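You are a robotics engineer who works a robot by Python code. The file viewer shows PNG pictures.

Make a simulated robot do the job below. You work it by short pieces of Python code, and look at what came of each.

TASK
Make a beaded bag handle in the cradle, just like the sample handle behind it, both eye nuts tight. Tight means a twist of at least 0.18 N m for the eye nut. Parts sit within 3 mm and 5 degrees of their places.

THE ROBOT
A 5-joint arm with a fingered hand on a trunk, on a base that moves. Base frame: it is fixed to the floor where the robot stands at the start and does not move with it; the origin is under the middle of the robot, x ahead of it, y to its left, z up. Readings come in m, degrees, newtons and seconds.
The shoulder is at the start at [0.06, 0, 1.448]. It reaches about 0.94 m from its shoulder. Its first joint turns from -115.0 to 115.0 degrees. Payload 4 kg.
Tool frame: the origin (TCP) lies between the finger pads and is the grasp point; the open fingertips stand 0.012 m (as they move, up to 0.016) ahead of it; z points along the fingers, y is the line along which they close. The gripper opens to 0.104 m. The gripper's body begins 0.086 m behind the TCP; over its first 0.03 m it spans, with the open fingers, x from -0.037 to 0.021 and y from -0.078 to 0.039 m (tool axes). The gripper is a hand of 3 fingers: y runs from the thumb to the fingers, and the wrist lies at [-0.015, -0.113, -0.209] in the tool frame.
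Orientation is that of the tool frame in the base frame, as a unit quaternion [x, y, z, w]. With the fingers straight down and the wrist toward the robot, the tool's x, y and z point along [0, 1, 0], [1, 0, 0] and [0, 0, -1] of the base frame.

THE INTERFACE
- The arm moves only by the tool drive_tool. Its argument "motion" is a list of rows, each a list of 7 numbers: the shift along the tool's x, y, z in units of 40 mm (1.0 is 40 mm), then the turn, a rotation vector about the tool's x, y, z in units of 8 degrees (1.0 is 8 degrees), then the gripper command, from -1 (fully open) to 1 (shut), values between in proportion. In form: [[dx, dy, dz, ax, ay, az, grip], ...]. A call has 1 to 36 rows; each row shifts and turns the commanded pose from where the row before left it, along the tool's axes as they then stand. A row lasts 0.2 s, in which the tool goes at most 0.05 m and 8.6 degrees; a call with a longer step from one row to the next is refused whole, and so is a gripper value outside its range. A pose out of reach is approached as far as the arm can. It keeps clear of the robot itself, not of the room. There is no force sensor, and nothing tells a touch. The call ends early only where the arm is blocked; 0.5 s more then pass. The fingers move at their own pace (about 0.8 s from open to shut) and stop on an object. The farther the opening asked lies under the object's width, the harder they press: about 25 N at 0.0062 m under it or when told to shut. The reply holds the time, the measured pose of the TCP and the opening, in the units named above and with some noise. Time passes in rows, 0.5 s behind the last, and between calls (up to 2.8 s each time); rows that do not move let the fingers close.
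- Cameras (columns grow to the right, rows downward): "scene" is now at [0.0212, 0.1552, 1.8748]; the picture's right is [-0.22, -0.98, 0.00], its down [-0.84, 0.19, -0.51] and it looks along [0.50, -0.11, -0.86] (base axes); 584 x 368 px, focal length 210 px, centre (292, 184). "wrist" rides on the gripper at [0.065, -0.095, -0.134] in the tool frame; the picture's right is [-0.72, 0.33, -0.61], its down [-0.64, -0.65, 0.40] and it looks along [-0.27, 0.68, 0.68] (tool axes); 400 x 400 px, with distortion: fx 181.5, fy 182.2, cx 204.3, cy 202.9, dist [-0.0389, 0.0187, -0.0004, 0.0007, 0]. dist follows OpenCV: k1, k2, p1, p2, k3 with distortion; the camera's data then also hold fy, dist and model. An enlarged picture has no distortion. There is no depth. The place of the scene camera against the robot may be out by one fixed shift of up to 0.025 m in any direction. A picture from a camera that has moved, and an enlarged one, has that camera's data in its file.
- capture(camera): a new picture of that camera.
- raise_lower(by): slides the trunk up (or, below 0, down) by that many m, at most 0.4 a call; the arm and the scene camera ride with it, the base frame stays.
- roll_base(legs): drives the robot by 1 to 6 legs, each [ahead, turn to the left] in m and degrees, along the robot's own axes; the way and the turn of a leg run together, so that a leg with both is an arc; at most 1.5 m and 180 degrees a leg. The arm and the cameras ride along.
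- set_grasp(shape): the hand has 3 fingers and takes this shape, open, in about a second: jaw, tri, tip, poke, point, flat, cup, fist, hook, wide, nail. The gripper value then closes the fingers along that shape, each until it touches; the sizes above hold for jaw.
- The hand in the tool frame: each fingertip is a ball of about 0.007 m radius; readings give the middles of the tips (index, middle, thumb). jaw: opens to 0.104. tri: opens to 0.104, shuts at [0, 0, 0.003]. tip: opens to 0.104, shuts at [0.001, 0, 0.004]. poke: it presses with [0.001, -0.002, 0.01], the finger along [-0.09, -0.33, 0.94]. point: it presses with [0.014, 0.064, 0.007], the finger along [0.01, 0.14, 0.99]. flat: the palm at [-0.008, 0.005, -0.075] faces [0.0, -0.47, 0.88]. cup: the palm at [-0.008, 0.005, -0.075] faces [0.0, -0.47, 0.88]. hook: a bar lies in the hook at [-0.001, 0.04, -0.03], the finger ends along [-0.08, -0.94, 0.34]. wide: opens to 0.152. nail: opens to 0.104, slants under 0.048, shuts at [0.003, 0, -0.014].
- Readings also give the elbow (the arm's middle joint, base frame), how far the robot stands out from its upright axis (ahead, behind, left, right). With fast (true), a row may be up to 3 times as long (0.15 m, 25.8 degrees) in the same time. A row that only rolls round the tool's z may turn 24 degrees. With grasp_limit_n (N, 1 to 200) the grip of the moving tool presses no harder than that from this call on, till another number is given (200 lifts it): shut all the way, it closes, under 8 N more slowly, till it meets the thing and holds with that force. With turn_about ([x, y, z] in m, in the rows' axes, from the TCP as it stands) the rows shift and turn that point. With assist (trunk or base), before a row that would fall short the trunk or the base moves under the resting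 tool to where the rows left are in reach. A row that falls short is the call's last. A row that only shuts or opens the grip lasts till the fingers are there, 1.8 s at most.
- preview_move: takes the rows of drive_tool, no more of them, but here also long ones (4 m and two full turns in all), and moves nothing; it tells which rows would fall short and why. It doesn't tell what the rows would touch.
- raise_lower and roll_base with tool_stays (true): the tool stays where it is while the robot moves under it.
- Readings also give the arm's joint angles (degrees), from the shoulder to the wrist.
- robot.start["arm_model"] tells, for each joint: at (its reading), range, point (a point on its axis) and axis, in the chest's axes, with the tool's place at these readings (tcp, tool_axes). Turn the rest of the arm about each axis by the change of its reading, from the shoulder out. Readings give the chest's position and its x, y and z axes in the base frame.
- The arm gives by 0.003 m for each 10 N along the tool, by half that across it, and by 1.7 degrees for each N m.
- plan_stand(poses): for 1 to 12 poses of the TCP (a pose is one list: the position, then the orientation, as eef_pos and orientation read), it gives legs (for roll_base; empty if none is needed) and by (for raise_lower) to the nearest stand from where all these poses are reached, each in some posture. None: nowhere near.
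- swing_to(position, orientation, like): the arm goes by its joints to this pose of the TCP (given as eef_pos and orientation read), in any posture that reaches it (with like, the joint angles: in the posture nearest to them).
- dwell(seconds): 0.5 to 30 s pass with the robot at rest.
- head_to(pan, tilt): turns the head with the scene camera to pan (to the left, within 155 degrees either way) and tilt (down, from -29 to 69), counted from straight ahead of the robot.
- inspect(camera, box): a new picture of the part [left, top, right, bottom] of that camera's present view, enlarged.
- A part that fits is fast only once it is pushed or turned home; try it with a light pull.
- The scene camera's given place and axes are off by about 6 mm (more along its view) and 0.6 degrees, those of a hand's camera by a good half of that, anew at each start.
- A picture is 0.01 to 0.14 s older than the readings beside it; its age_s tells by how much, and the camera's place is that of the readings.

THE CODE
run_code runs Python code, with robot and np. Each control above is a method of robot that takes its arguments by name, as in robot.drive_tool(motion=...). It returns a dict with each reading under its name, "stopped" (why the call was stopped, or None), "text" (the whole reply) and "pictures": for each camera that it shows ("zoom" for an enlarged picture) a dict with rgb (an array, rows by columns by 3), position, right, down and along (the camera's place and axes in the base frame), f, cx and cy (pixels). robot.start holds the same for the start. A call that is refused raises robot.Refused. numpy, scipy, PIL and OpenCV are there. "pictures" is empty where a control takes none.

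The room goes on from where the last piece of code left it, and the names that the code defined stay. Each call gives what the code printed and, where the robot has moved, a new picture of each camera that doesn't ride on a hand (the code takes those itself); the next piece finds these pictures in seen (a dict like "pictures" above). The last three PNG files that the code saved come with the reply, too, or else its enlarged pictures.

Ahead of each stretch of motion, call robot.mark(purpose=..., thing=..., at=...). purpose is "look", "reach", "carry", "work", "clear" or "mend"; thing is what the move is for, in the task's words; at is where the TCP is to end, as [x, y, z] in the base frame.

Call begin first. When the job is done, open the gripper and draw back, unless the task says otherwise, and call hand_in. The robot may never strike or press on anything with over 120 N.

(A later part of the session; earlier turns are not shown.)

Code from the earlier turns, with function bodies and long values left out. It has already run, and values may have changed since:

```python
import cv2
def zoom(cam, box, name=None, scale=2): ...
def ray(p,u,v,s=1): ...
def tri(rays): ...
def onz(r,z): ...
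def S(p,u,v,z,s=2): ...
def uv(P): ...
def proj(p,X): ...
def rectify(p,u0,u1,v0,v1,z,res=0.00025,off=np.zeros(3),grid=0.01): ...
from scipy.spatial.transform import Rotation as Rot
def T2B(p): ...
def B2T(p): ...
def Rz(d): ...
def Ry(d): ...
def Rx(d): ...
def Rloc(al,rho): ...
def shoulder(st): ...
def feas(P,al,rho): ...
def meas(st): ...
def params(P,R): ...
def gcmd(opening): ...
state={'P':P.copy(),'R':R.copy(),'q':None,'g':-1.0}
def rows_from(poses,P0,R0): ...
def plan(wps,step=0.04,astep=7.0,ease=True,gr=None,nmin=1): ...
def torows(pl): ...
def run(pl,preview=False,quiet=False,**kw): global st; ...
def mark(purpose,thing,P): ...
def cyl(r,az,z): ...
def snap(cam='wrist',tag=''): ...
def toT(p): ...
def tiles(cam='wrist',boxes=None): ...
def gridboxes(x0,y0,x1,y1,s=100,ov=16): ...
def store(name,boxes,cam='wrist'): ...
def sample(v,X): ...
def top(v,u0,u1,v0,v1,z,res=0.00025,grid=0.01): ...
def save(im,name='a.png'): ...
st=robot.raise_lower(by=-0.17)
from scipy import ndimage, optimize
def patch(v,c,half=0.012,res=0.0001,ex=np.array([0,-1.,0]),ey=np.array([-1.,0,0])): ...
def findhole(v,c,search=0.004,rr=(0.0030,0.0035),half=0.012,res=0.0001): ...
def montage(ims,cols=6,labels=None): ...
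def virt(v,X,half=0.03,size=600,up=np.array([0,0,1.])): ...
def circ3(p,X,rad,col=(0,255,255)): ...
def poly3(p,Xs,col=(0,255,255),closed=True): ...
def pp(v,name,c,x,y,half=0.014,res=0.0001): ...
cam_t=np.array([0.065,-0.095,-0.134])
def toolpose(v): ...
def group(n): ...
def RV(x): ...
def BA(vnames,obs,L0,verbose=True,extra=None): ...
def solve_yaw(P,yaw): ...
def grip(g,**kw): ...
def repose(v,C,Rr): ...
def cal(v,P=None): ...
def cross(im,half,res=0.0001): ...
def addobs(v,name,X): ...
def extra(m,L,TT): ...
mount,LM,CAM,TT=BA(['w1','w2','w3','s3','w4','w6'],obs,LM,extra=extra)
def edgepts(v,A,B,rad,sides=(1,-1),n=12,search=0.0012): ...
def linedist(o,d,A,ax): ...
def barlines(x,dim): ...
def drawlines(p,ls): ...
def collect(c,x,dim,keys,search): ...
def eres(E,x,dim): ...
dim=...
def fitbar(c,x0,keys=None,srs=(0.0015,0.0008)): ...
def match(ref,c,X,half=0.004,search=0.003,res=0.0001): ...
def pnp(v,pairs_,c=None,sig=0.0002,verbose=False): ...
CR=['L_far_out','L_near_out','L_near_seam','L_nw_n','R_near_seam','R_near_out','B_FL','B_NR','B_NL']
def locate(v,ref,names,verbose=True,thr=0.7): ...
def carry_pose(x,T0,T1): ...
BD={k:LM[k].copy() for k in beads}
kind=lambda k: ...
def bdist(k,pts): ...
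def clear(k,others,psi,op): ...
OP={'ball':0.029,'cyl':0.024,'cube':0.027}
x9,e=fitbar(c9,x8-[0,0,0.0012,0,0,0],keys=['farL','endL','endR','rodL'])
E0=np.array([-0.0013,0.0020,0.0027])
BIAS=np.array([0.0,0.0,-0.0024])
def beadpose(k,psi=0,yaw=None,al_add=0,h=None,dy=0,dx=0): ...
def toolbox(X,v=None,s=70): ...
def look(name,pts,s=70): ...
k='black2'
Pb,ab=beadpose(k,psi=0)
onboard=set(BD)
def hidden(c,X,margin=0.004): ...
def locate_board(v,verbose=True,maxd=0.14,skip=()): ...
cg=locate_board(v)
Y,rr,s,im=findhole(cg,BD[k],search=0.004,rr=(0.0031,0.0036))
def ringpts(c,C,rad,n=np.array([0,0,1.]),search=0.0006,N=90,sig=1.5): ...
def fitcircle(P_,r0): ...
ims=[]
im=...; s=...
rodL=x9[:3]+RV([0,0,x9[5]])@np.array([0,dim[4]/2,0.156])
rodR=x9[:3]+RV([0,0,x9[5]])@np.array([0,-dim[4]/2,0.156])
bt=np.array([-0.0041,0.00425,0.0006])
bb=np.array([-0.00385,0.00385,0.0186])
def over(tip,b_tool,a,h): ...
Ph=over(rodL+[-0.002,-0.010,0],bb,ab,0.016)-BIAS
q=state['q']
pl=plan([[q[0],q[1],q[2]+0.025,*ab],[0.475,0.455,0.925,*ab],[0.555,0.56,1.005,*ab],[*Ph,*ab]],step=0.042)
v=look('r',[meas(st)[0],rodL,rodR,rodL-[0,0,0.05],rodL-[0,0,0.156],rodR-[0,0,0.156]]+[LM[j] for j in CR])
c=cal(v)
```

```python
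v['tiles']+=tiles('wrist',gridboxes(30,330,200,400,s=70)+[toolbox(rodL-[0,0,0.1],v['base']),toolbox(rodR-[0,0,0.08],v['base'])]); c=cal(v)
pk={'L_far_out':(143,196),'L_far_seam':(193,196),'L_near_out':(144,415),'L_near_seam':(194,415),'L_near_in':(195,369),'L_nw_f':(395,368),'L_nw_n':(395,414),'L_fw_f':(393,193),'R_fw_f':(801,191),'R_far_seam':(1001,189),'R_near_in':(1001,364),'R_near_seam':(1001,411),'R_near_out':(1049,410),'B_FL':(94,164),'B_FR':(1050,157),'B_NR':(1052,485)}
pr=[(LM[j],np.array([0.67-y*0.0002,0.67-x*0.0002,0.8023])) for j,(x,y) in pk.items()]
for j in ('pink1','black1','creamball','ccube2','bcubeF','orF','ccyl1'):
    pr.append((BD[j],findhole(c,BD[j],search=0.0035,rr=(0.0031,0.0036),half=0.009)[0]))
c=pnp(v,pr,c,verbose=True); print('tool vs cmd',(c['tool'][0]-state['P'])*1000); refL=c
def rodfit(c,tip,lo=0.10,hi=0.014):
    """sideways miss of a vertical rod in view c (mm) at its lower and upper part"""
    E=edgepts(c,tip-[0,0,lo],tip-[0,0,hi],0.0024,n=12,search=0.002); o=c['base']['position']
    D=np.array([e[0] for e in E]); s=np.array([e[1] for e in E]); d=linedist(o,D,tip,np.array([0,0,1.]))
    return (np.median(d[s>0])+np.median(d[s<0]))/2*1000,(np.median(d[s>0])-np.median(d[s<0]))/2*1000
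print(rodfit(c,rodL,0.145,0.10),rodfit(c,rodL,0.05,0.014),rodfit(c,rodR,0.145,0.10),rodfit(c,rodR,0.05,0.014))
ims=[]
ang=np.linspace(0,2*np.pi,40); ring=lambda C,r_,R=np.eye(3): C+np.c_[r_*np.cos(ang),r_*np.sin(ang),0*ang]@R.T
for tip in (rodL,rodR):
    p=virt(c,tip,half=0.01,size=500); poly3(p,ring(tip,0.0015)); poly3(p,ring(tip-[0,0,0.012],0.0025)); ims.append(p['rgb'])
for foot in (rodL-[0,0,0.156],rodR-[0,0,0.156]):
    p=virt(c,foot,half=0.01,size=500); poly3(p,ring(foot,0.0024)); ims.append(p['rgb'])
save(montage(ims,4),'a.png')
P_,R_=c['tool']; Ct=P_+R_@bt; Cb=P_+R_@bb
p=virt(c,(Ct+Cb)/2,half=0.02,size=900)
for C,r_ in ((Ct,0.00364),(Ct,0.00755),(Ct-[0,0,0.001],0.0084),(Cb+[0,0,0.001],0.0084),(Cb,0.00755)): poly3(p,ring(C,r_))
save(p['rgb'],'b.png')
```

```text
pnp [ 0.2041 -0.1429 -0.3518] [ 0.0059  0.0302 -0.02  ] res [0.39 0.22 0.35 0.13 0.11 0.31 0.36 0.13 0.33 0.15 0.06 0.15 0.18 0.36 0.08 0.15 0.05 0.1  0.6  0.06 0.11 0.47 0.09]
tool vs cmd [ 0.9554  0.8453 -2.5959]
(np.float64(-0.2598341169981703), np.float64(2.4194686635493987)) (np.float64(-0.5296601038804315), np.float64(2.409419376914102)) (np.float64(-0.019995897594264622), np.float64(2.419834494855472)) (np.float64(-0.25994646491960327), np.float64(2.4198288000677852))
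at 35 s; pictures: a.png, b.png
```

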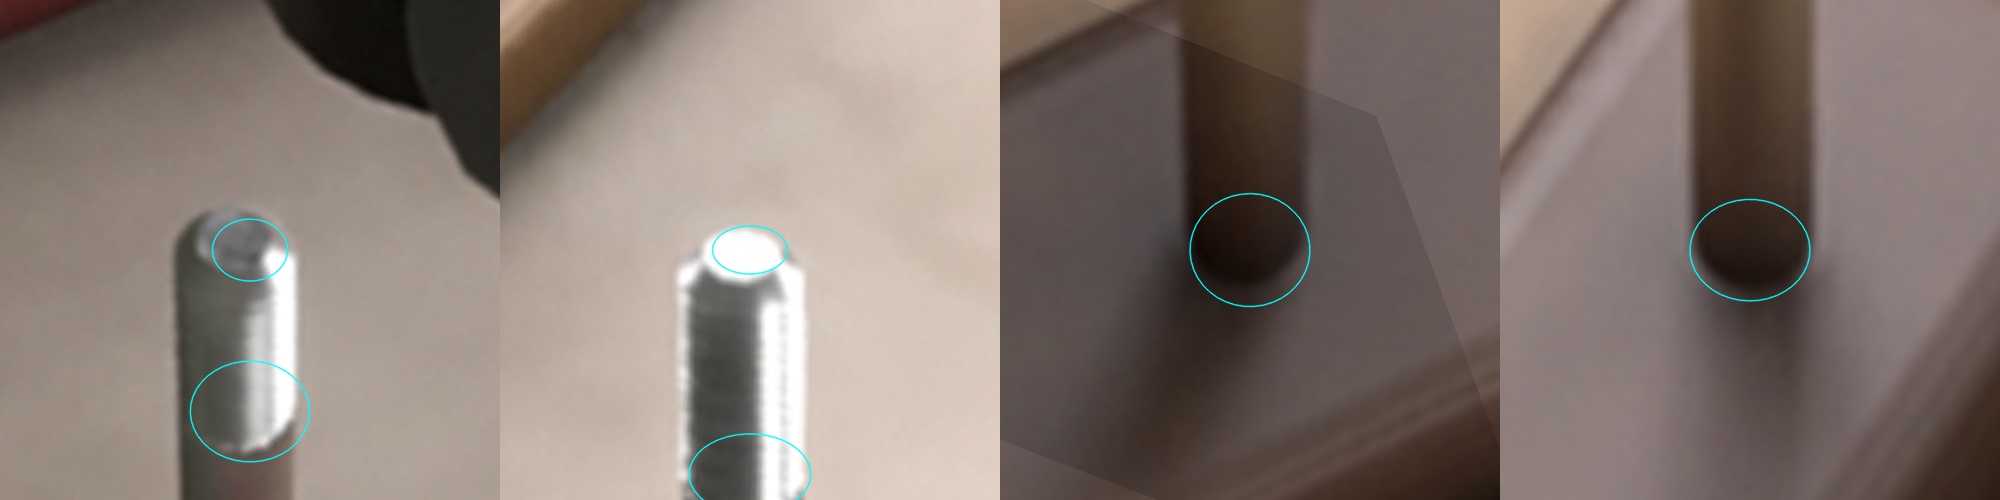

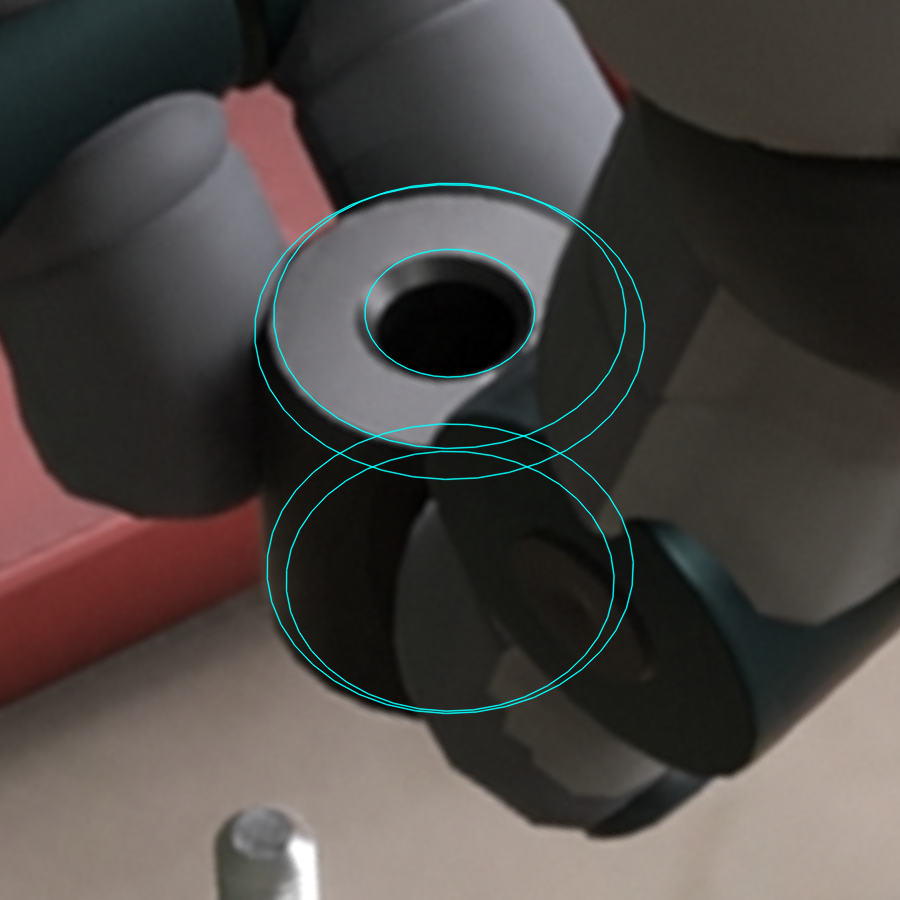

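```python
rodL=np.array([0.6093,0.6136,0.9661]); rodR=np.array([0.6105,0.4890,0.9661])
HB=0.018
def beadcontour(kd,x,o):
    """x: centre(3), rotvec(3). returns points and 3D tangents of the visible outlines"""
    C=x[:3]; R=RV(x[3:]); n=R[:,2]; vd=o-C; vd/=np.linalg.norm(vd)
    f=vd-(vd@n)*n; f/=np.linalg.norm(f); s=np.cross(n,f)   # f toward camera, s to picture's right
    pts=[];tan=[];lab=[]
    def arc(Cc,r_,a0,a1,N,l,e1=f,e2=s):
        for a in np.radians(np.linspace(a0,a1,N)):
            pts.append(Cc+r_*(np.cos(a)*e1+np.sin(a)*e2)); tan.append(-np.sin(a)*e1+np.cos(a)*e2); lab.append(l)
    def seg(A,B,N,l):
        for t in np.linspace(0.12,0.88,N): pts.append(A+(B-A)*t); tan.append((B-A)/np.linalg.norm(B-A)); lab.append(l)
    T=C+n*HB/2; B=C-n*HB/2
    arc(T,RH,-175,175,30,'hole')
    if kd=='cyl':
        arc(T,0.00755,-175,175,40,'top'); seg(T-n*0.001-s*RC,B+n*0.001-s*RC,10,'side'); arc(B+n*0.001,RC,-80,0,12,'bot')
    elif kd=='ball':
        arc(T,RTOP,-175,175,40,'top'); u_=np.cross(vd,s); u_/=np.linalg.norm(u_); u_*=np.sign(u_@n)
        arc(C,RB,-130,-5,30,'sil',e1=-u_,e2=s)
    else:
        h=HC; cs_=[R@np.array([a*h,b*h,0]) for a,b in((1,1),(1,-1),(-1,-1),(-1,1))]
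        for i in range(4):
            A_,B_=cs_[i],cs_[(i+1)%4]; seg(T+A_,T+B_,10,'top')
            if (A_+B_)@f>0.002: seg(B+A_,B+B_,10,'bot')
        i=np.argmin([c_@s for c_ in cs_]); seg(T+cs_[i],B+cs_[i],10,'side')
    return np.array(pts),np.array(tan),lab
RH=0.00364; RC=0.0084; RB=0.011; RTOP=0.007; HC=0.0089
def thumbmask(c):
    P_,R_=c['tool']; tp=np.array(st['fingertips'])[2]+E0
    return [(P_+R_@(tp+np.array(d)),r_) for d,r_ in (([0,-0.001,-0.001],.0085),([0.006,-.0135,-.012],.0085),([0,-.012,-.014],.009),([0,-.014,-.03],.0095),([-0.003,-0.014,-0.045],0.012))]
def fitbead(c,kd,x0,zprior,zs=0.0005,srs=(0.0012,0.0007,0.0004),show=True):
    o=c['base']['position']; x=np.array(x0,float); M=thumbmask(c)
    for sr in srs:
        pts,tan,lab=beadcontour(kd,x,o); d=pts-o; d/=np.linalg.norm(d,axis=1)[:,None]
        vis=np.ones(len(pts),bool)
        for S_,r_ in M: vis&=np.linalg.norm(np.cross(S_-o,d),axis=1)>r_
        nn=np.cross(d,tan); nn/=np.linalg.norm(nn,axis=1)[:,None]; t=np.arange(-sr,sr+1e-9,0.00003)
        G=pts[:,None,None]+nn[:,None,None]*t[None,:,None,None]+tan[:,None,None]*np.array([-2e-4,0,2e-4])[None,None,:,None]
        col=np.log(sample(c,G.reshape(len(pts),-1,3)).reshape(len(pts),len(t),3,3).astype(float).mean(2)+15)
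        g=np.linalg.norm(ndimage.gaussian_filter1d(col,3,axis=1,order=1),axis=2)*np.exp(-0.5*(t/sr)**2); i=g.argmax(1)
        ok=vis&(i>1)&(i<len(t)-2)&(g.max(1)>0.003); Q=pts+nn*t[i][:,None]; D=Q-o; D/=np.linalg.norm(D,axis=1)[:,None]
        w=np.array([0.5 if l=='hole' else 1 for l in lab])
        def f(y):
            p2,t2,_=beadcontour(kd,y,o)
            if len(p2)!=len(pts): p2,t2=pts+y[:3]-x[:3],tan
            n2=np.cross(D,t2); n2/=np.linalg.norm(n2,axis=1)[:,None]
            return np.r_[(w*((p2-o)*n2).sum(1))[ok]/0.00008]
        def cost(y):
            e=f(y); e=np.sign(e)*np.sqrt(np.log1p(e*e))*0.6
            return np.r_[e,(y[2]-zprior)/zs*0.7,(y[3:5]-x0[3:5])/0.15,(y[5]-x0[5])/(0.3 if kd=='cube' else 0.001)]
        s=optimize.least_squares(cost,x,x_scale=np.r_[[1e-4]*3,[0.01]*3]); x=s.x
    p=virt(c,x[:3],half=0.022,size=700)
    p2,_,_=beadcontour(kd,x,o)
    for X,k_ in zip(proj(p,p2),vis if len(p2)==len(vis) else np.ones(len(p2))): cv2.circle(p['rgb'],(int(X[0]*16),int(X[1]*16)),22,(0,255,255) if k_ else (255,0,0),-1,cv2.LINE_AA,4)
    return x,p,(np.abs(f(x))<2).mean()
x0=np.r_[(Ct+Cb)/2,0,0,0]
xb,p,qual=fitbead(c,'cyl',x0,x0[2]); print(xb[:3]-x0[:3],'axis',RV(xb[3:])[:,2],qual); save(p['rgb'],'a.png')
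print('bottom in tool',R_.T@(xb[:3]-RV(xb[3:])[:,2]*0.009-P_)*1000)
xg0=np.r_[Y-[0,0,0.009],0,0,0]; xg,p,qual=fitbead(cg,'cyl',xg0,xg0[2]+0.0004); print('on the board',RV(xg[3:])[:,2],cg['tool'][1].T@(xg[:3]-cg['tool'][0])*1000, 'now',R_.T@(xb[:3]-P_)*1000); save(p['rgb'],'b.png')
```

```text
[-0.0003  0.0003 -0.    ] axis [ 0.0622 -0.007   0.998 ] 0.9733333333333334
bottom in tool [-3.5266  3.1771 18.5848]
on the board [ 0.0349 -0.0345  0.9988] [-3.3911  3.4812  8.9662] now [-3.626   3.7311  9.6024]
at 35 s; pictures: a.png, b.png
```

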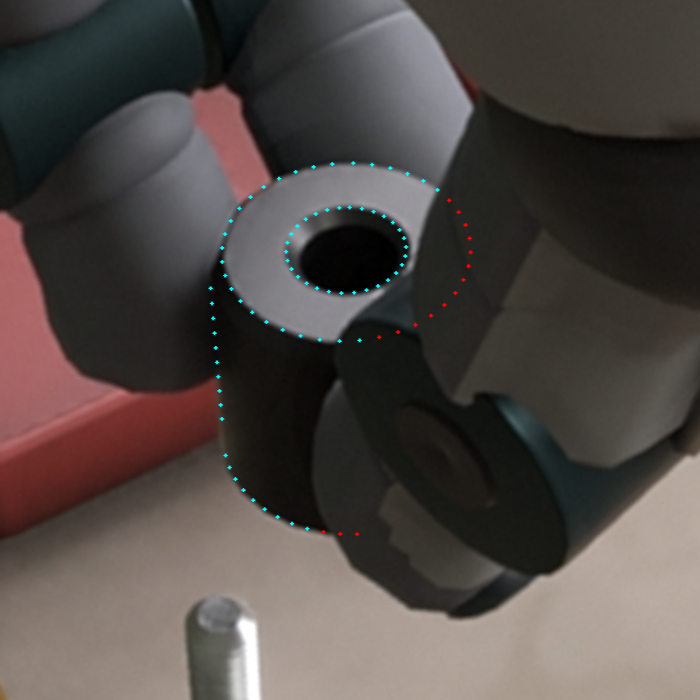

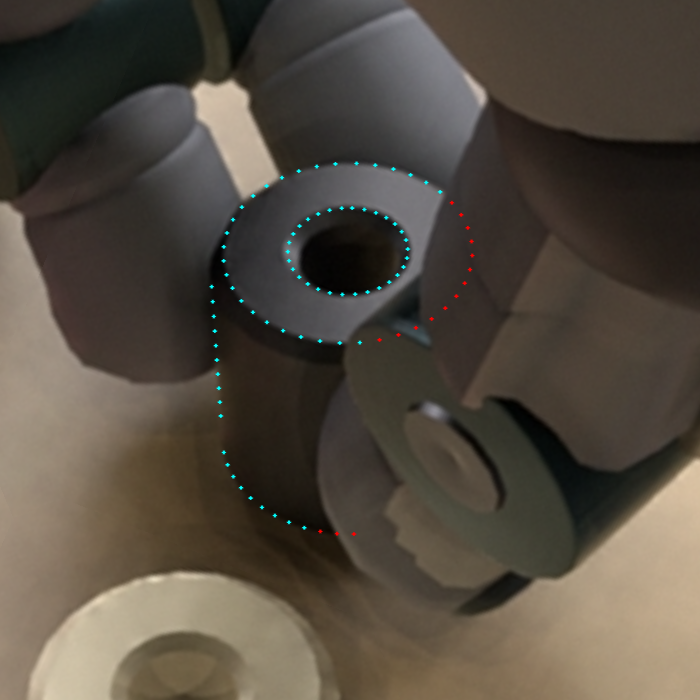

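```python
def inhand(c,xb):
    P_,R_=c['tool']; Rb=RV(xb[3:]); return {'c':R_.T@(xb[:3]-P_),'R':R_.T@Rb}
def worldbead(c,ih):
    P_,R_=c['tool']; return np.r_[P_+R_@ih['c'],Rot.from_matrix(R_@ih['R']).as_rotvec()]
def aim(c,ih,tip,h,square=1.0,a=None):
    """command that puts the bead's lower mouth h above tip, bead upright; errors of view c carried along"""
    P_,R_=c['tool']; dP=P_-c['cmd'][0]; dR=R_@c['cmd'][1].T; n=ih['R'][:,2]; b=ih['c']-n*0.009
    a0=state['q'][3:]
    if a is None:
        a=optimize.fsolve(lambda a:(dR@feas(tip,*a)@n)[:2],a0); a=a0+(a-a0)*square
    P=np.array(tip,float)
    for i in range(4): P=np.asarray(tip)+[0,0,h]-dR@feas(P,*a)@b-dP
    return np.r_[P,a]
REFPTS=['L_far_out','L_near_out','L_near_seam','L_nw_n','R_fw_f','R_near_seam','R_near_out','B_FL','B_NR','B_NL','B_FR']
def lookrod(tip):
    return look('r',[meas(st)[0],tip-[0,0,0.03],tip-[0,0,0.08],rodL,rodR]+[LM[j] for j in REFPTS]+[BD[j] for j in ('creamball','bcyl','gcube')])
def locate_rod(v,ref,verbose=True):
    c=cal(v); pr=[]
    for j in REFPTS:
        if hidden(c,LM[j]): continue
        Y_,sc=match(ref,c,LM[j],half=0.005,search=0.004)
        if Y_ is not None and sc>0.7: pr.append((LM[j],Y_))
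    return pnp(v,pr,c,verbose=verbose,sig=0.00015)
ih=inhand(c,xb); d_=ih['c']-cam_t; ih['c']=ih['c']-d_/d_[2]*0.0003
q1=aim(c,ih,rodL,0.003); print(q1,state['q'])
mark('carry','black cylinder bead',q1[:3]); run(plan([(state['q']*0.3+q1*0.7)+[0,0.001,0.004,0,0],q1],step=0.008,astep=2))
v=lookrod(rodL); c=locate_rod(v,refL); print('tool vs cmd',(c['tool'][0]-state['P'])*1000,st['fingertips'])
xw=worldbead(c,ih); xb,p,qual=fitbead(c,'cyl',xw,xw[2]); n_=RV(xb[3:])[:,2]
print('axis',n_,'mouth - tip',(xb[:3]-n_*0.009-rodL)*1000,qual,'rod',rodfit(c,rodL,0.06,0.03))
poly3(p,[rodL,rodL-[0,0,0.03]],(255,255,0)); save(p['rgb'],'a.png')
```

```text
[ 0.6039  0.6159  0.9897 40.528  -1.0625] [ 0.6024  0.6069  1.0031 37.0002 -0.    ]
t 36.7 rows 4 stopped None P [0.6053 0.6161 0.9889] err mm [ 1.3812  0.213  -0.8246] ang [-0.19  0.1   0.11] open 0.0094
pnp [-1.0075 -0.157  -0.8341] [-0.018   0.0039 -0.0143] res [0.02 0.16 0.14 0.12 0.06 0.08 0.02 0.13 0.12 0.13 1.77]
tool vs cmd [ 0.5722  0.0053 -2.7368] [[0.0058, 0.0095, 0.0039], [-0.0106, 0.0097, 0.0042], [0.0012, -0.0118, 0.0015]]
axis [-0.0007 -0.001   1.    ] mouth - tip [-0.4167 -0.8267  2.9046] 0.9868421052631579 rod (np.float64(0.059968132882420866), np.float64(2.4195707864609757))
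at 37 s; pictures: scene, a.png
```

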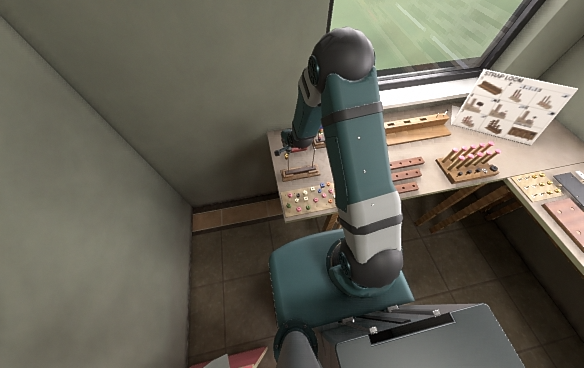

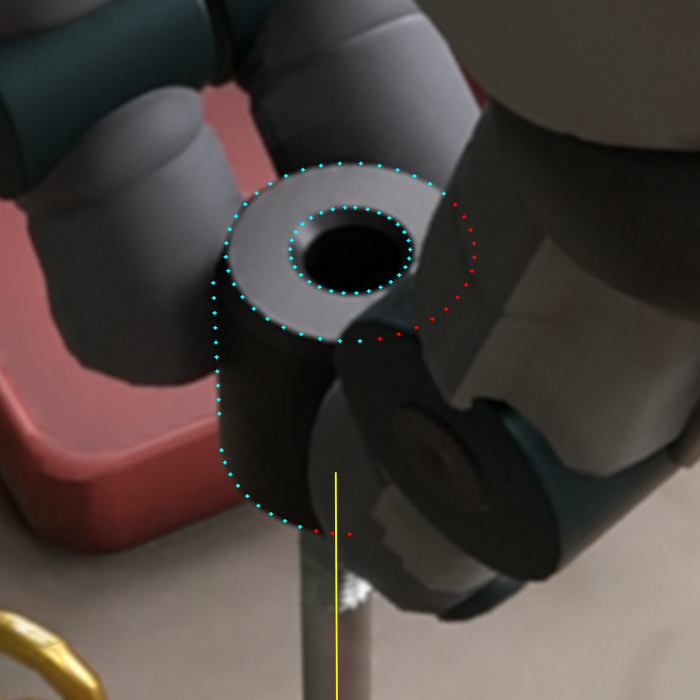

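```python
ih=inhand(c,xb)
qa=aim(c,ih,rodL,0.0015,a=state['q'][3:]); qb=aim(c,ih,rodL,-0.0045,a=state['q'][3:])
mark('carry','black cylinder bead',qb[:3]); run([(qa,1.0),((qa+qb)/2,1.0),(qb,1.0)])
v=lookrod(rodL); c=locate_rod(v,refL); print('tool vs cmd',(c['tool'][0]-state['P'])*1000,st['fingertips'])
xw=worldbead(c,ih); xb,p,qual=fitbead(c,'cyl',xw,xw[2]); n_=RV(xb[3:])[:,2]
print('axis',n_,'mouth - tip',(xb[:3]-n_*0.009-rodL)*1000,'slip',(xb[:3]-xw[:3])*1000,qual,'rod',rodfit(c,rodL,0.06,0.03))
poly3(p,[rodL,rodL-[0,0,0.03]],(255,255,0)); save(p['rgb'],'a.png')
```

```text
t 37.8 rows 3 stopped None P [0.6034 0.6158 0.9808] err mm [-0.8532 -0.851  -1.5201] ang [ 0.02  0.25 -0.16] open 0.0094
pnp [-0.3008 -0.0113 -1.5079] [-0.0111  0.0094 -0.0373] res [0.04 0.24 0.1  0.13 0.04 0.08 0.05 0.19 0.09 0.23 1.32]
tool vs cmd [-0.4281 -0.6836 -3.0853] [[0.0058, 0.0095, 0.0039], [-0.0106, 0.0097, 0.0042], [0.0012, -0.0118, 0.0015]]
axis [-0.0052 -0.0031  1.    ] mouth - tip [-0.8509 -0.7495 -4.9544] slip [ 0.1343 -0.0775 -0.0947] 0.9605263157894737 rod (np.float64(0.37979754425200746), np.float64(2.4195421284695424))
at 38 s; pictures: scene, a.png
```

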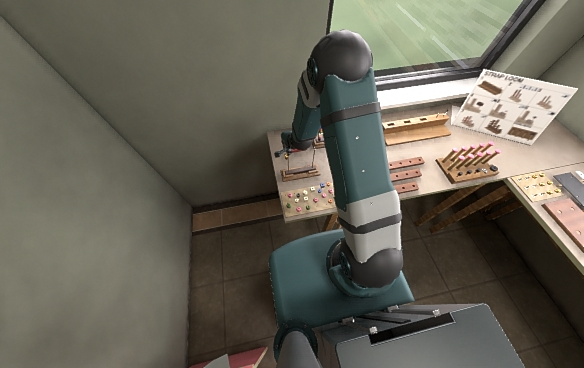

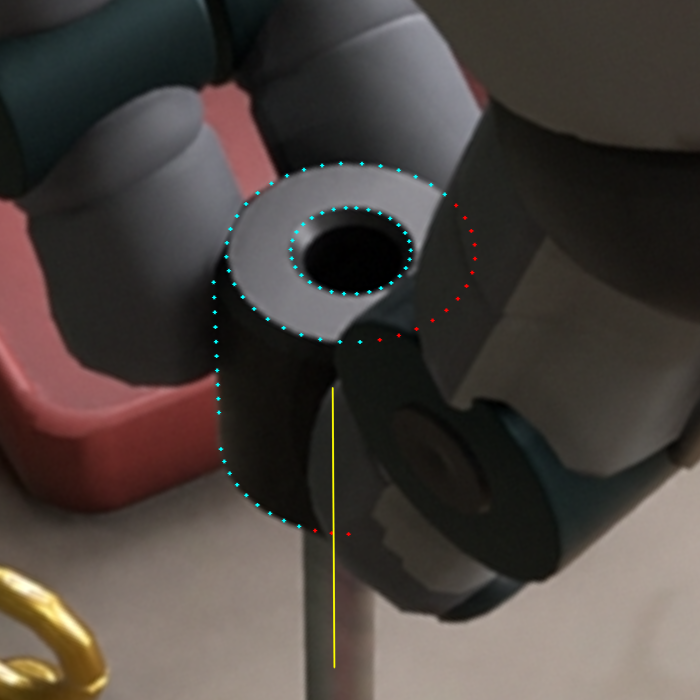

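```python
qb=state['q']+[0.0006,0.0006,-0.021,0,0]
mark('carry','black cylinder bead',qb[:3])
pl=plan([qb],step=0.008); run(pl)
v=lookrod(rodL); c=locate_rod(v,refL); print('tool vs cmd',(c['tool'][0]-state['P'])*1000,st['fingertips'])
xw=worldbead(c,ih); p=virt(c,xw[:3],half=0.03,size=700); poly3(p,[rodL,rodL-[0,0,0.05]],(255,255,0)); save(p['rgb'],'a.png')
print('mouth - tip',(xw[:3]-RV(xw[3:])[:,2]*0.009-rodL)*1000,rodfit(c,rodL,0.09,0.055))
```

```text
t 39.1 rows 4 stopped None P [0.6048 0.6169 0.9595] err mm [-0.131  -0.3412 -1.8201] ang [0.07 0.09 0.04] open 0.0086
pnp [-0.2534 -0.1596 -0.7726] [-0.009   0.0083 -0.1287] res [0.05 0.47 0.13 0.1  0.06 0.05 0.03 0.16 0.05 0.32 1.18]
tool vs cmd [ 0.0247 -0.8466 -2.7019] [[0.0062, 0.0109, 0.0041], [-0.0106, 0.0097, 0.0042], [0.0015, -0.0135, 0.0033]]
mouth - tip [  0.0281  -0.23   -25.4749] (np.float64(0.25986060736869765), np.float64(2.4195541905803615))
at 39 s; pictures: scene, a.png
```

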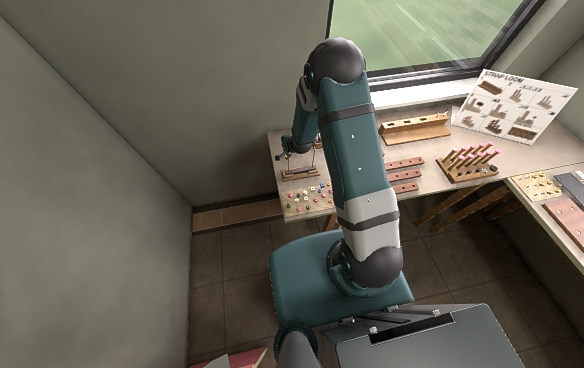

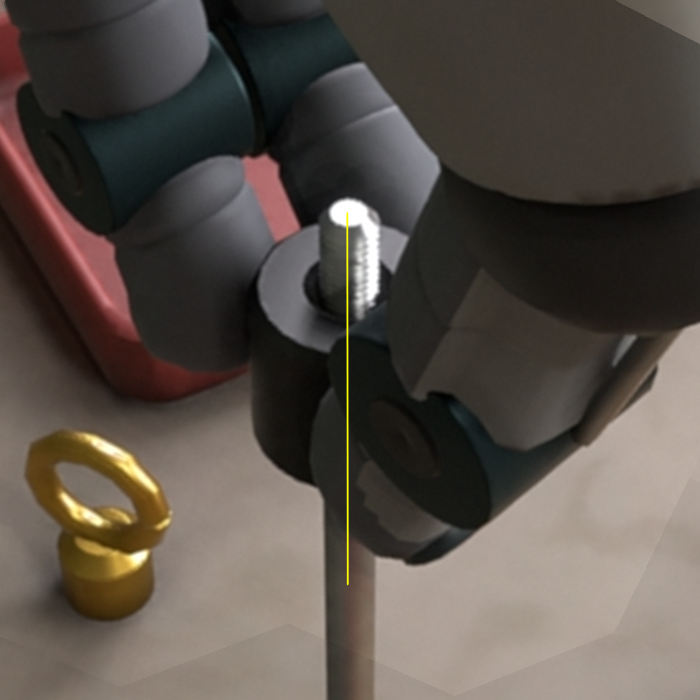

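```python
NAME={'pink':'pink ball bead','gree':'green ball bead','blac':'black cylinder bead','ccub':'cream cube bead','bcub':'blue cube bead','ccyl':'cream cylinder bead','orF':'orange cylinder bead','orN':'orange cylinder bead'}
def bname(k): return NAME.get(k[:4])
job={}
def goto_bead(k,op=None,**kw):
    """let go on the rod, rise, and come to a hover over bead k"""
    op=op or OP[kind(k)]; Pb,ab=beadpose(k,**kw); Ph=Pb+[0,0,0.024]; q=state['q'].copy()
    job.update(k=k,Pb=Pb,ab=ab,op=op,kw=kw)
    g=gcmd(max(op,0.028)); mix=lambda t:q[3:]*(1-t)+ab*t
    lift=1.0-0.004
    mark('clear',job.get('held','bead'),[q[0],q[1],lift]); 
    pl0=[(q,g)]
    run(pl0,quiet=True)
    wps=[[q[0]-0.001,q[1],lift-0.006,*mix(0)],[q[0]-0.028,q[1]+(Ph[1]-q[1])*0.1,lift+0.004,*mix(0.15)],[0.535,q[1]+(Ph[1]-q[1])*0.45,0.965,*mix(0.5)],[Ph[0]+0.012,Ph[1]+(q[1]-Ph[1])*0.06,0.868,*mix(0.95)],[*Ph,*ab]]
    pl=plan(wps,step=0.042); n=len(pl); pl=[(qq,g if i<n//2 else gcmd(op)) for i,(qq,_) in enumerate(pl)]
    txt=run(pl,preview=True)
    if not txt.startswith('every'): print(txt); return
    mark('reach',bname(k),Ph); run(pl)
    return hover_look()
def hover_look():
    k=job['k']
    v=look('h',[BD[k],meas(st)[0]]+[BD[j] for j in onboard if np.linalg.norm(BD[j]-BD[k])<0.13]); c=locate_board(v,verbose=True)
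    job['err']=c['tool'][0]-state['P']; job['c']=c; print('tool vs cmd',job['err']*1000,st['fingertips'])
    return c
def scene_rods(name='c.png'):
    z=robot.inspect(camera='scene',box=[268,140,332,184])['pictures']['zoom']; save(cv2.resize(z['rgb'],None,fx=1.6,fy=1.6,interpolation=cv2.INTER_CUBIC),name)
job['held']='black cylinder bead'
c=goto_bead('pink1',psi=0)
save(virt(c,BD['pink1'],half=0.05,size=800)['rgb'],'a.png'); save(cv2.resize(c['base']['rgb'],(800,800),interpolation=cv2.INTER_CUBIC),'b.png'); scene_rods()
```

```text
t 42.2 rows 8 stopped None P [0.481  0.633  0.8217] err mm [-0.2094 -0.5038 -2.5106] ang [-0.05  0.15 -0.02] open 0.0285
['ccube1', 'ccube2', 'ccyl1', 'cracked', 'green1', 'green2', 'pink1', 'pink2']
pnp [-1.0847  0.3627 -0.0714] [ 0.0131  0.0322 -0.0121] res [0.16 0.24 0.08 0.24 0.18 0.16 0.02 0.46]
tool vs cmd [-0.8995 -0.1555 -2.6502] [[0.0064, 0.022, 0.0039], [-0.0111, 0.0226, 0.0034], [0.001, -0.0233, 0.0027]]
at 42 s; pictures: scene, a.png, b.png, c.png
```

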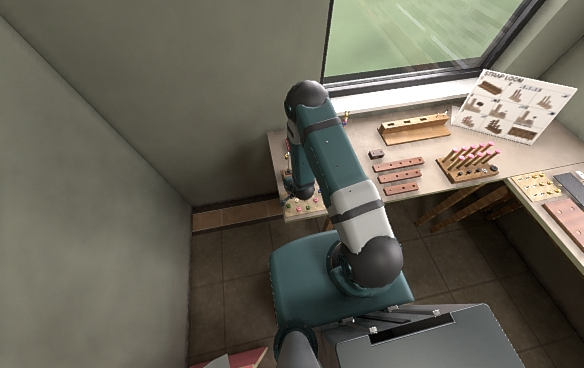

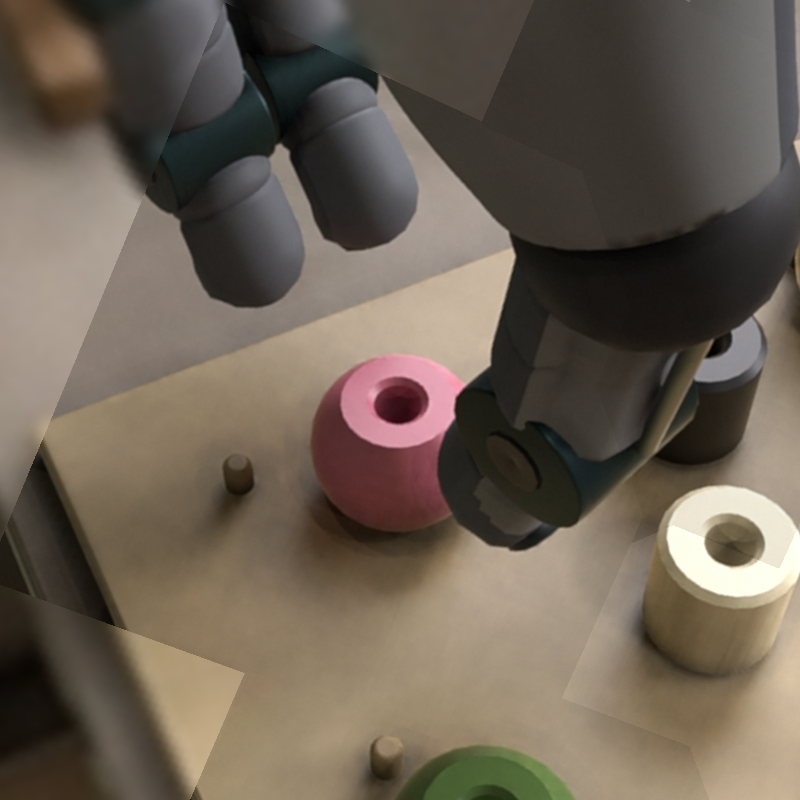

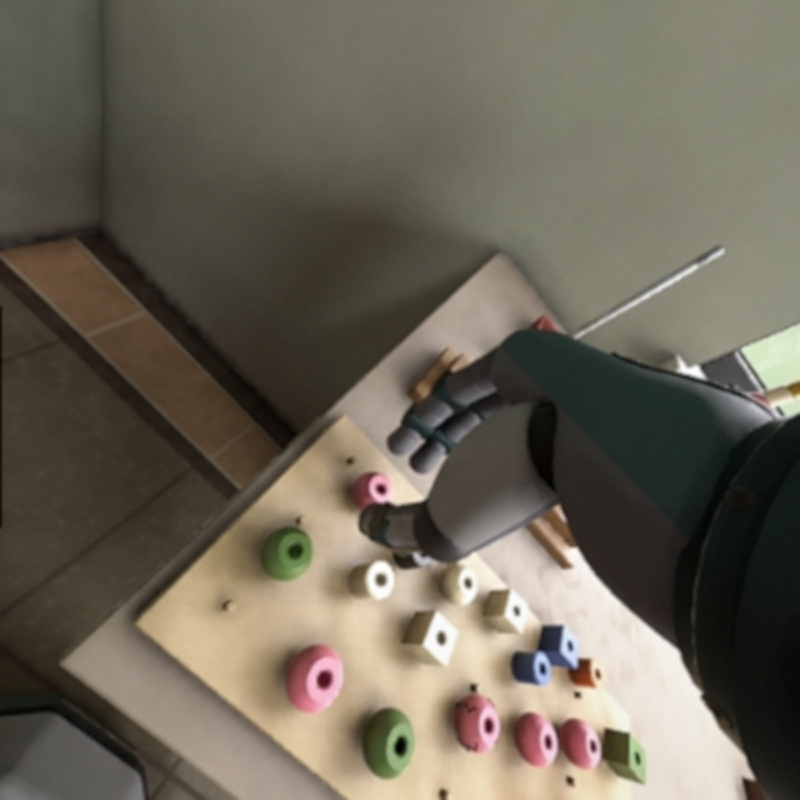

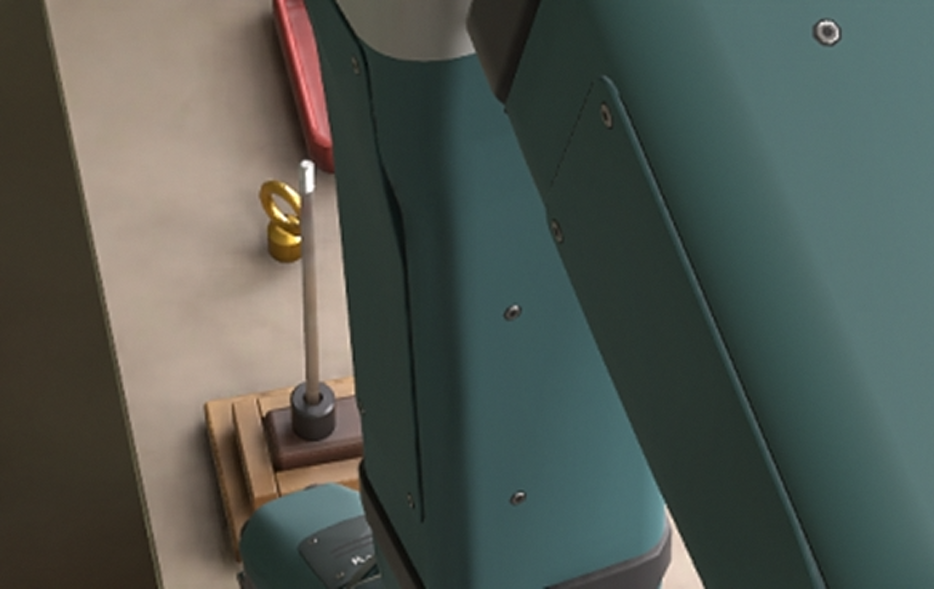

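```python
def pick(N=8,show=True):
    k=job['k']; Pb=job['Pb']; ab=job['ab']; Pg=Pb-job['err']
    mark('reach',bname(k),Pg)
    pl=plan([[*Pg,*ab]],step=0.009); run(pl,quiet=True)
    v=look('g',[BD[k],meas(st)[0]]+[BD[j] for j in onboard if np.linalg.norm(BD[j]-BD[k])<0.12]); c0=locate_board(v,verbose=False,skip=[k])
    d=(c0['tool'][0]-Pb)*1000; print('tool vs target',d)
    x0=np.r_[BD[k]-[0,0,0.009],0,0,np.radians(0.3)]; xb0,p0,q0=fitbead(c0,kind(k),x0,x0[2],zs=0.0002)
    print('before: moved',(xb0[:3]-x0[:3])*1000,'axis',RV(xb0[3:])[:,2],round(q0,2))
    job['c0']=c0; job['p0']=p0
    if np.abs(d).max()>1.8 or np.linalg.norm(xb0[:3]-x0[:3])>0.002: save(p0['rgb'],'a.png'); print('NOT closing'); return False
    return close(N)
def close(N=8):
    k=job['k']; grip(1.0,grasp_limit_n=N,quiet=True); onboard.discard(k); job['held']=bname(k)
    v=look('g',[BD[k],meas(st)[0]]+[BD[j] for j in onboard if np.linalg.norm(BD[j]-BD[k])<0.12]); cg=locate_board(v,verbose=False)
    x0=np.r_[BD[k]-[0,0,0.0087],0,0,np.radians(0.3)]
    xb,p,qual=fitbead(cg,kind(k),x0,x0[2],zs=0.0004,srs=(0.002,0.0012,0.0007,0.0004))
    job['ih']=inhand(cg,xb); job['cg']=cg
    print('held: moved',(xb[:3]-BD[k]+[0,0,0.009])*1000,'axis',RV(xb[3:])[:,2],'yaw',round(np.degrees(xb[5]),1),'in tool',job['ih']['c']*1000,round(qual,2),'open',st['opening'],st['fingertips'])
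    save(np.hstack([job['p0']['rgb'],p['rgb']]),'a.png'); return True
# size of the balls from the hover view
for j in ('pink1','green1'):
    Pp,ok,g,an=ringpts(c,BD[j],0.007,search=0.001); print(j,fitcircle(Pp[ok],0.007))
    C=BD[j]-[0,0,0.009]; n_=c['base']['position']-C; n_/=np.linalg.norm(n_)
    Pp,ok,g,an=ringpts(c,C,0.011,n=n_,search=0.0012); print(np.round(np.linalg.norm(Pp-C,axis=1)[::4]*1000,2))
pick()
```

```text
pink1 (array([0.4845, 0.6308, 0.0074]), np.float64(0.4888888888888889))
[11.51 11.51 11.57 11.12 11.33 10.97 11.03 11.3  11.3  11.36 11.42 11.36 11.39 11.42 11.45 11.48 11.54 11.63 11.81 11.78 11.72 11.66 11.54]
green1 (array([0.4312, 0.6465, 0.0071]), np.float64(0.9777777777777777))
[11.27 11.27 11.27 11.18 11.15 11.09 11.12 11.12 11.12 10.07 11.24 11.3  11.33 11.3  11.3  11.39 11.36 11.75 11.81 11.75 11.69 11.3  11.3 ]
tool vs target [-0.5157 -0.1666 -0.1698]
before: moved [0.2578 0.4968 0.2421] axis [-0.0439 -0.0094  0.999 ] 0.82
held: moved [-1.7622 -0.1538  1.3322] axis [ 0.0086 -0.004   1.    ] yaw 0.3 in tool [-2.7643  1.4033  6.7547] 0.82 open 0.0148 [[0.0063, 0.0133, 0.004], [-0.0115, 0.014, 0.0046], [0.0001, -0.0155, 0.0028]]
at 44 s; pictures: scene, a.png
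```

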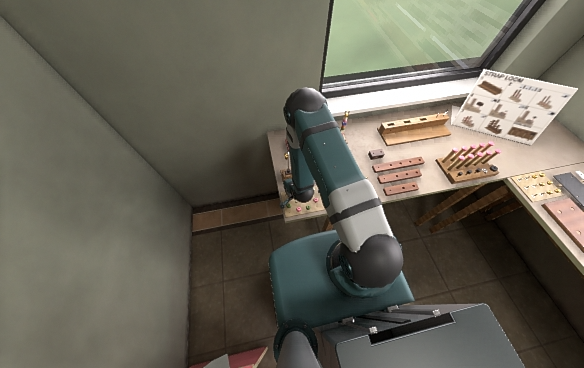

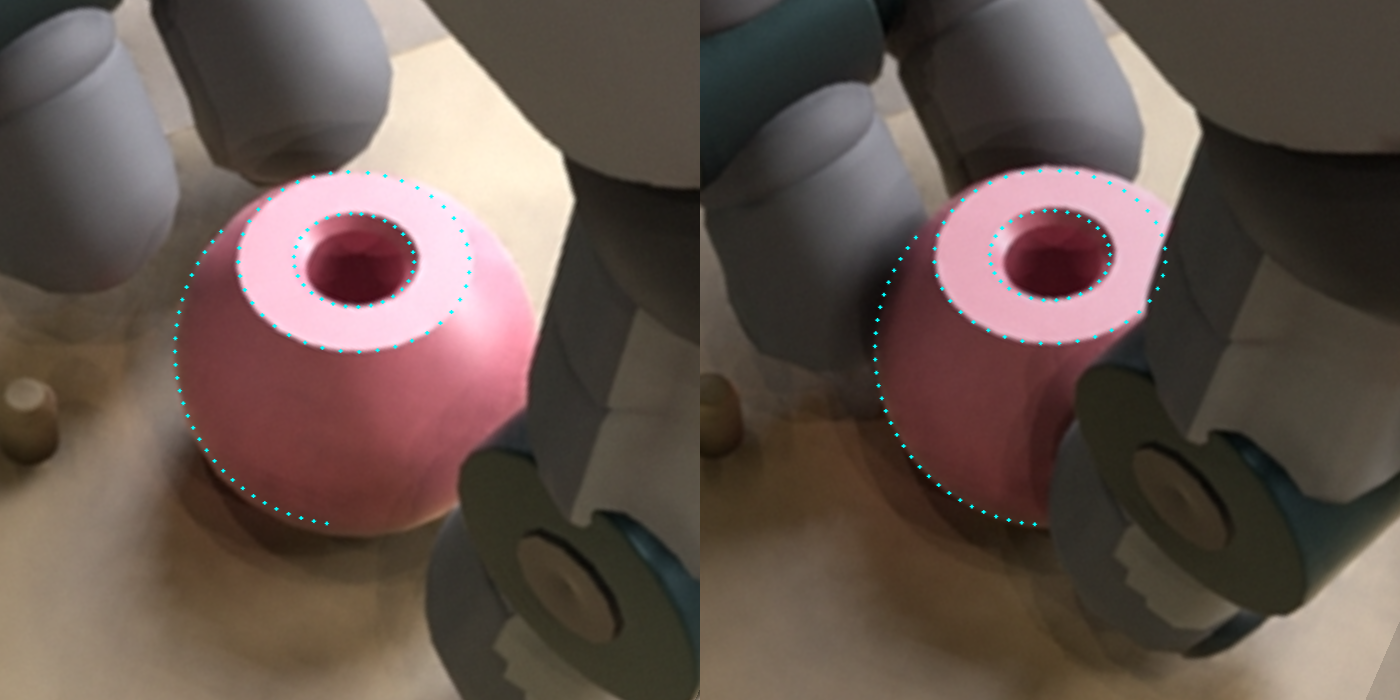

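```python
RB=0.0114; RTOP=0.0072; RH=0.0037
k='pink1'; x0=np.r_[BD[k]-[0,0,0.009],0,0,0]
xb0,p0,q0=fitbead(job['c0'],'ball',x0,x0[2],zs=0.0002); print((xb0[:3]-x0[:3])*1000,RV(xb0[3:])[:,2],q0)
xb,p,qual=fitbead(job['cg'],'ball',x0,x0[2]+0.0002,zs=0.0003,srs=(0.002,0.0012,0.0007,0.0004)); print((xb[:3]-x0[:3])*1000,RV(xb[3:])[:,2],qual)
job['ih']=inhand(job['cg'],xb); print(job['ih']['c']*1000); save(np.hstack([p0['rgb'],p['rgb']]),'a.png')
TIP={'L':rodL,'R':rodR}; REF={'L':refL}
ERR_ROD=np.array([-0.0003,-0.0003,-0.003])
def carry(side):
    k=job['k']; tip=TIP[side]; ih=job['ih']; q=state['q'].copy(); job['side']=side
    n=ih['R'][:,2]; b=ih['c']-n*0.009
    a=optimize.fsolve(lambda a:(feas(tip,*a)@n)[:2],q[3:])
    if np.abs(a-q[3:]).max()>8: a=q[3:]+(a-q[3:])*8/np.abs(a-q[3:]).max()
    Ph=over(tip+[-0.002,-0.007,0],b,a,0.014)-ERR_ROD
    mix=lambda t:q[3:]*(1-t)+a*t
    wps=[[q[0],q[1],q[2]+0.026,*q[3:]],[q[0]+(0.53-q[0])*0.45,q[1]+(Ph[1]-q[1])*0.35,0.925,*mix(0.4)],[0.556,q[1]+(Ph[1]-q[1])*0.85-0.003,1.003,*mix(0.85)],[*Ph,*a]]
    pl=plan(wps,step=0.042)
    pl=[(q+[0,0,0.008,0,0],1.0)]+[x for x in pl if x[0][2]>q[2]+0.012]
    txt=run(pl,preview=True)
    if not txt.startswith('every'): print(txt); return
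    mark('carry',bname(k),Ph); run(pl)
    return rod_look()
def findtip(c,tip):
    """tip of the rod by its flat end, matched against a drawn guess; returns sideways and along misses"""
    lat,rad=rodfit(c,tip,0.035,0.014); return lat,rad
def rod_look(name='b.png'):
    k=job['k']; side=job['side']; tip=TIP[side]
    v=lookrod(tip); c=locate_rod(v,REF.get(side,refL),verbose=False); print('tool vs cmd',(c['tool'][0]-state['P'])*1000)
    xw=worldbead(c,job['ih']); xb,p,qual=fitbead(c,kind(k),xw,xw[2],zs=0.0003); n_=RV(xb[3:])[:,2]
    print('axis',n_,'yaw',round(np.degrees(xb[5]),1),'mouth - tip',(xb[:3]-n_*0.009-tip)*1000,'slip',(xb[:3]-xw[:3])*1000,round(qual,2),'rod',np.round(rodfit(c,tip,0.05,0.022),2))
    job['ih']=inhand(c,xb); job['c']=c; job['xb']=xb
    p2=virt(c,tip,half=0.01,size=700); poly3(p2,ring(tip,0.0015)); poly3(p2,ring(tip-[0,0,0.012],0.0025))
    save(np.hstack([p['rgb'],p2['rgb']]),name); return c
c=carry('L')
```

```text
[-0.1924  0.2837  0.1425] [0.0103 0.0025 0.9999] 0.9375
[-1.1857 -0.8129  0.545 ] [0.0196 0.0133 0.9997] 0.9090909090909091
[-3.513   1.8599  7.5405]
t 46.7 rows 9 stopped None P [0.6051 0.6112 0.9964] err mm [-0.2923  1.0358 -3.2388] ang [-0.28  0.26  0.27] open 0.0155
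tool vs cmd [ 0.2773  0.3727 -3.6746]
axis [ 0.0076 -0.0119  0.9999] yaw -5.4 mouth - tip [-1.5505 -6.6037 13.424 ] slip [-0.0306 -0.3813  0.1052] 0.88 rod [0.07 2.43]
at 47 s; pictures: scene, a.png, b.png
```

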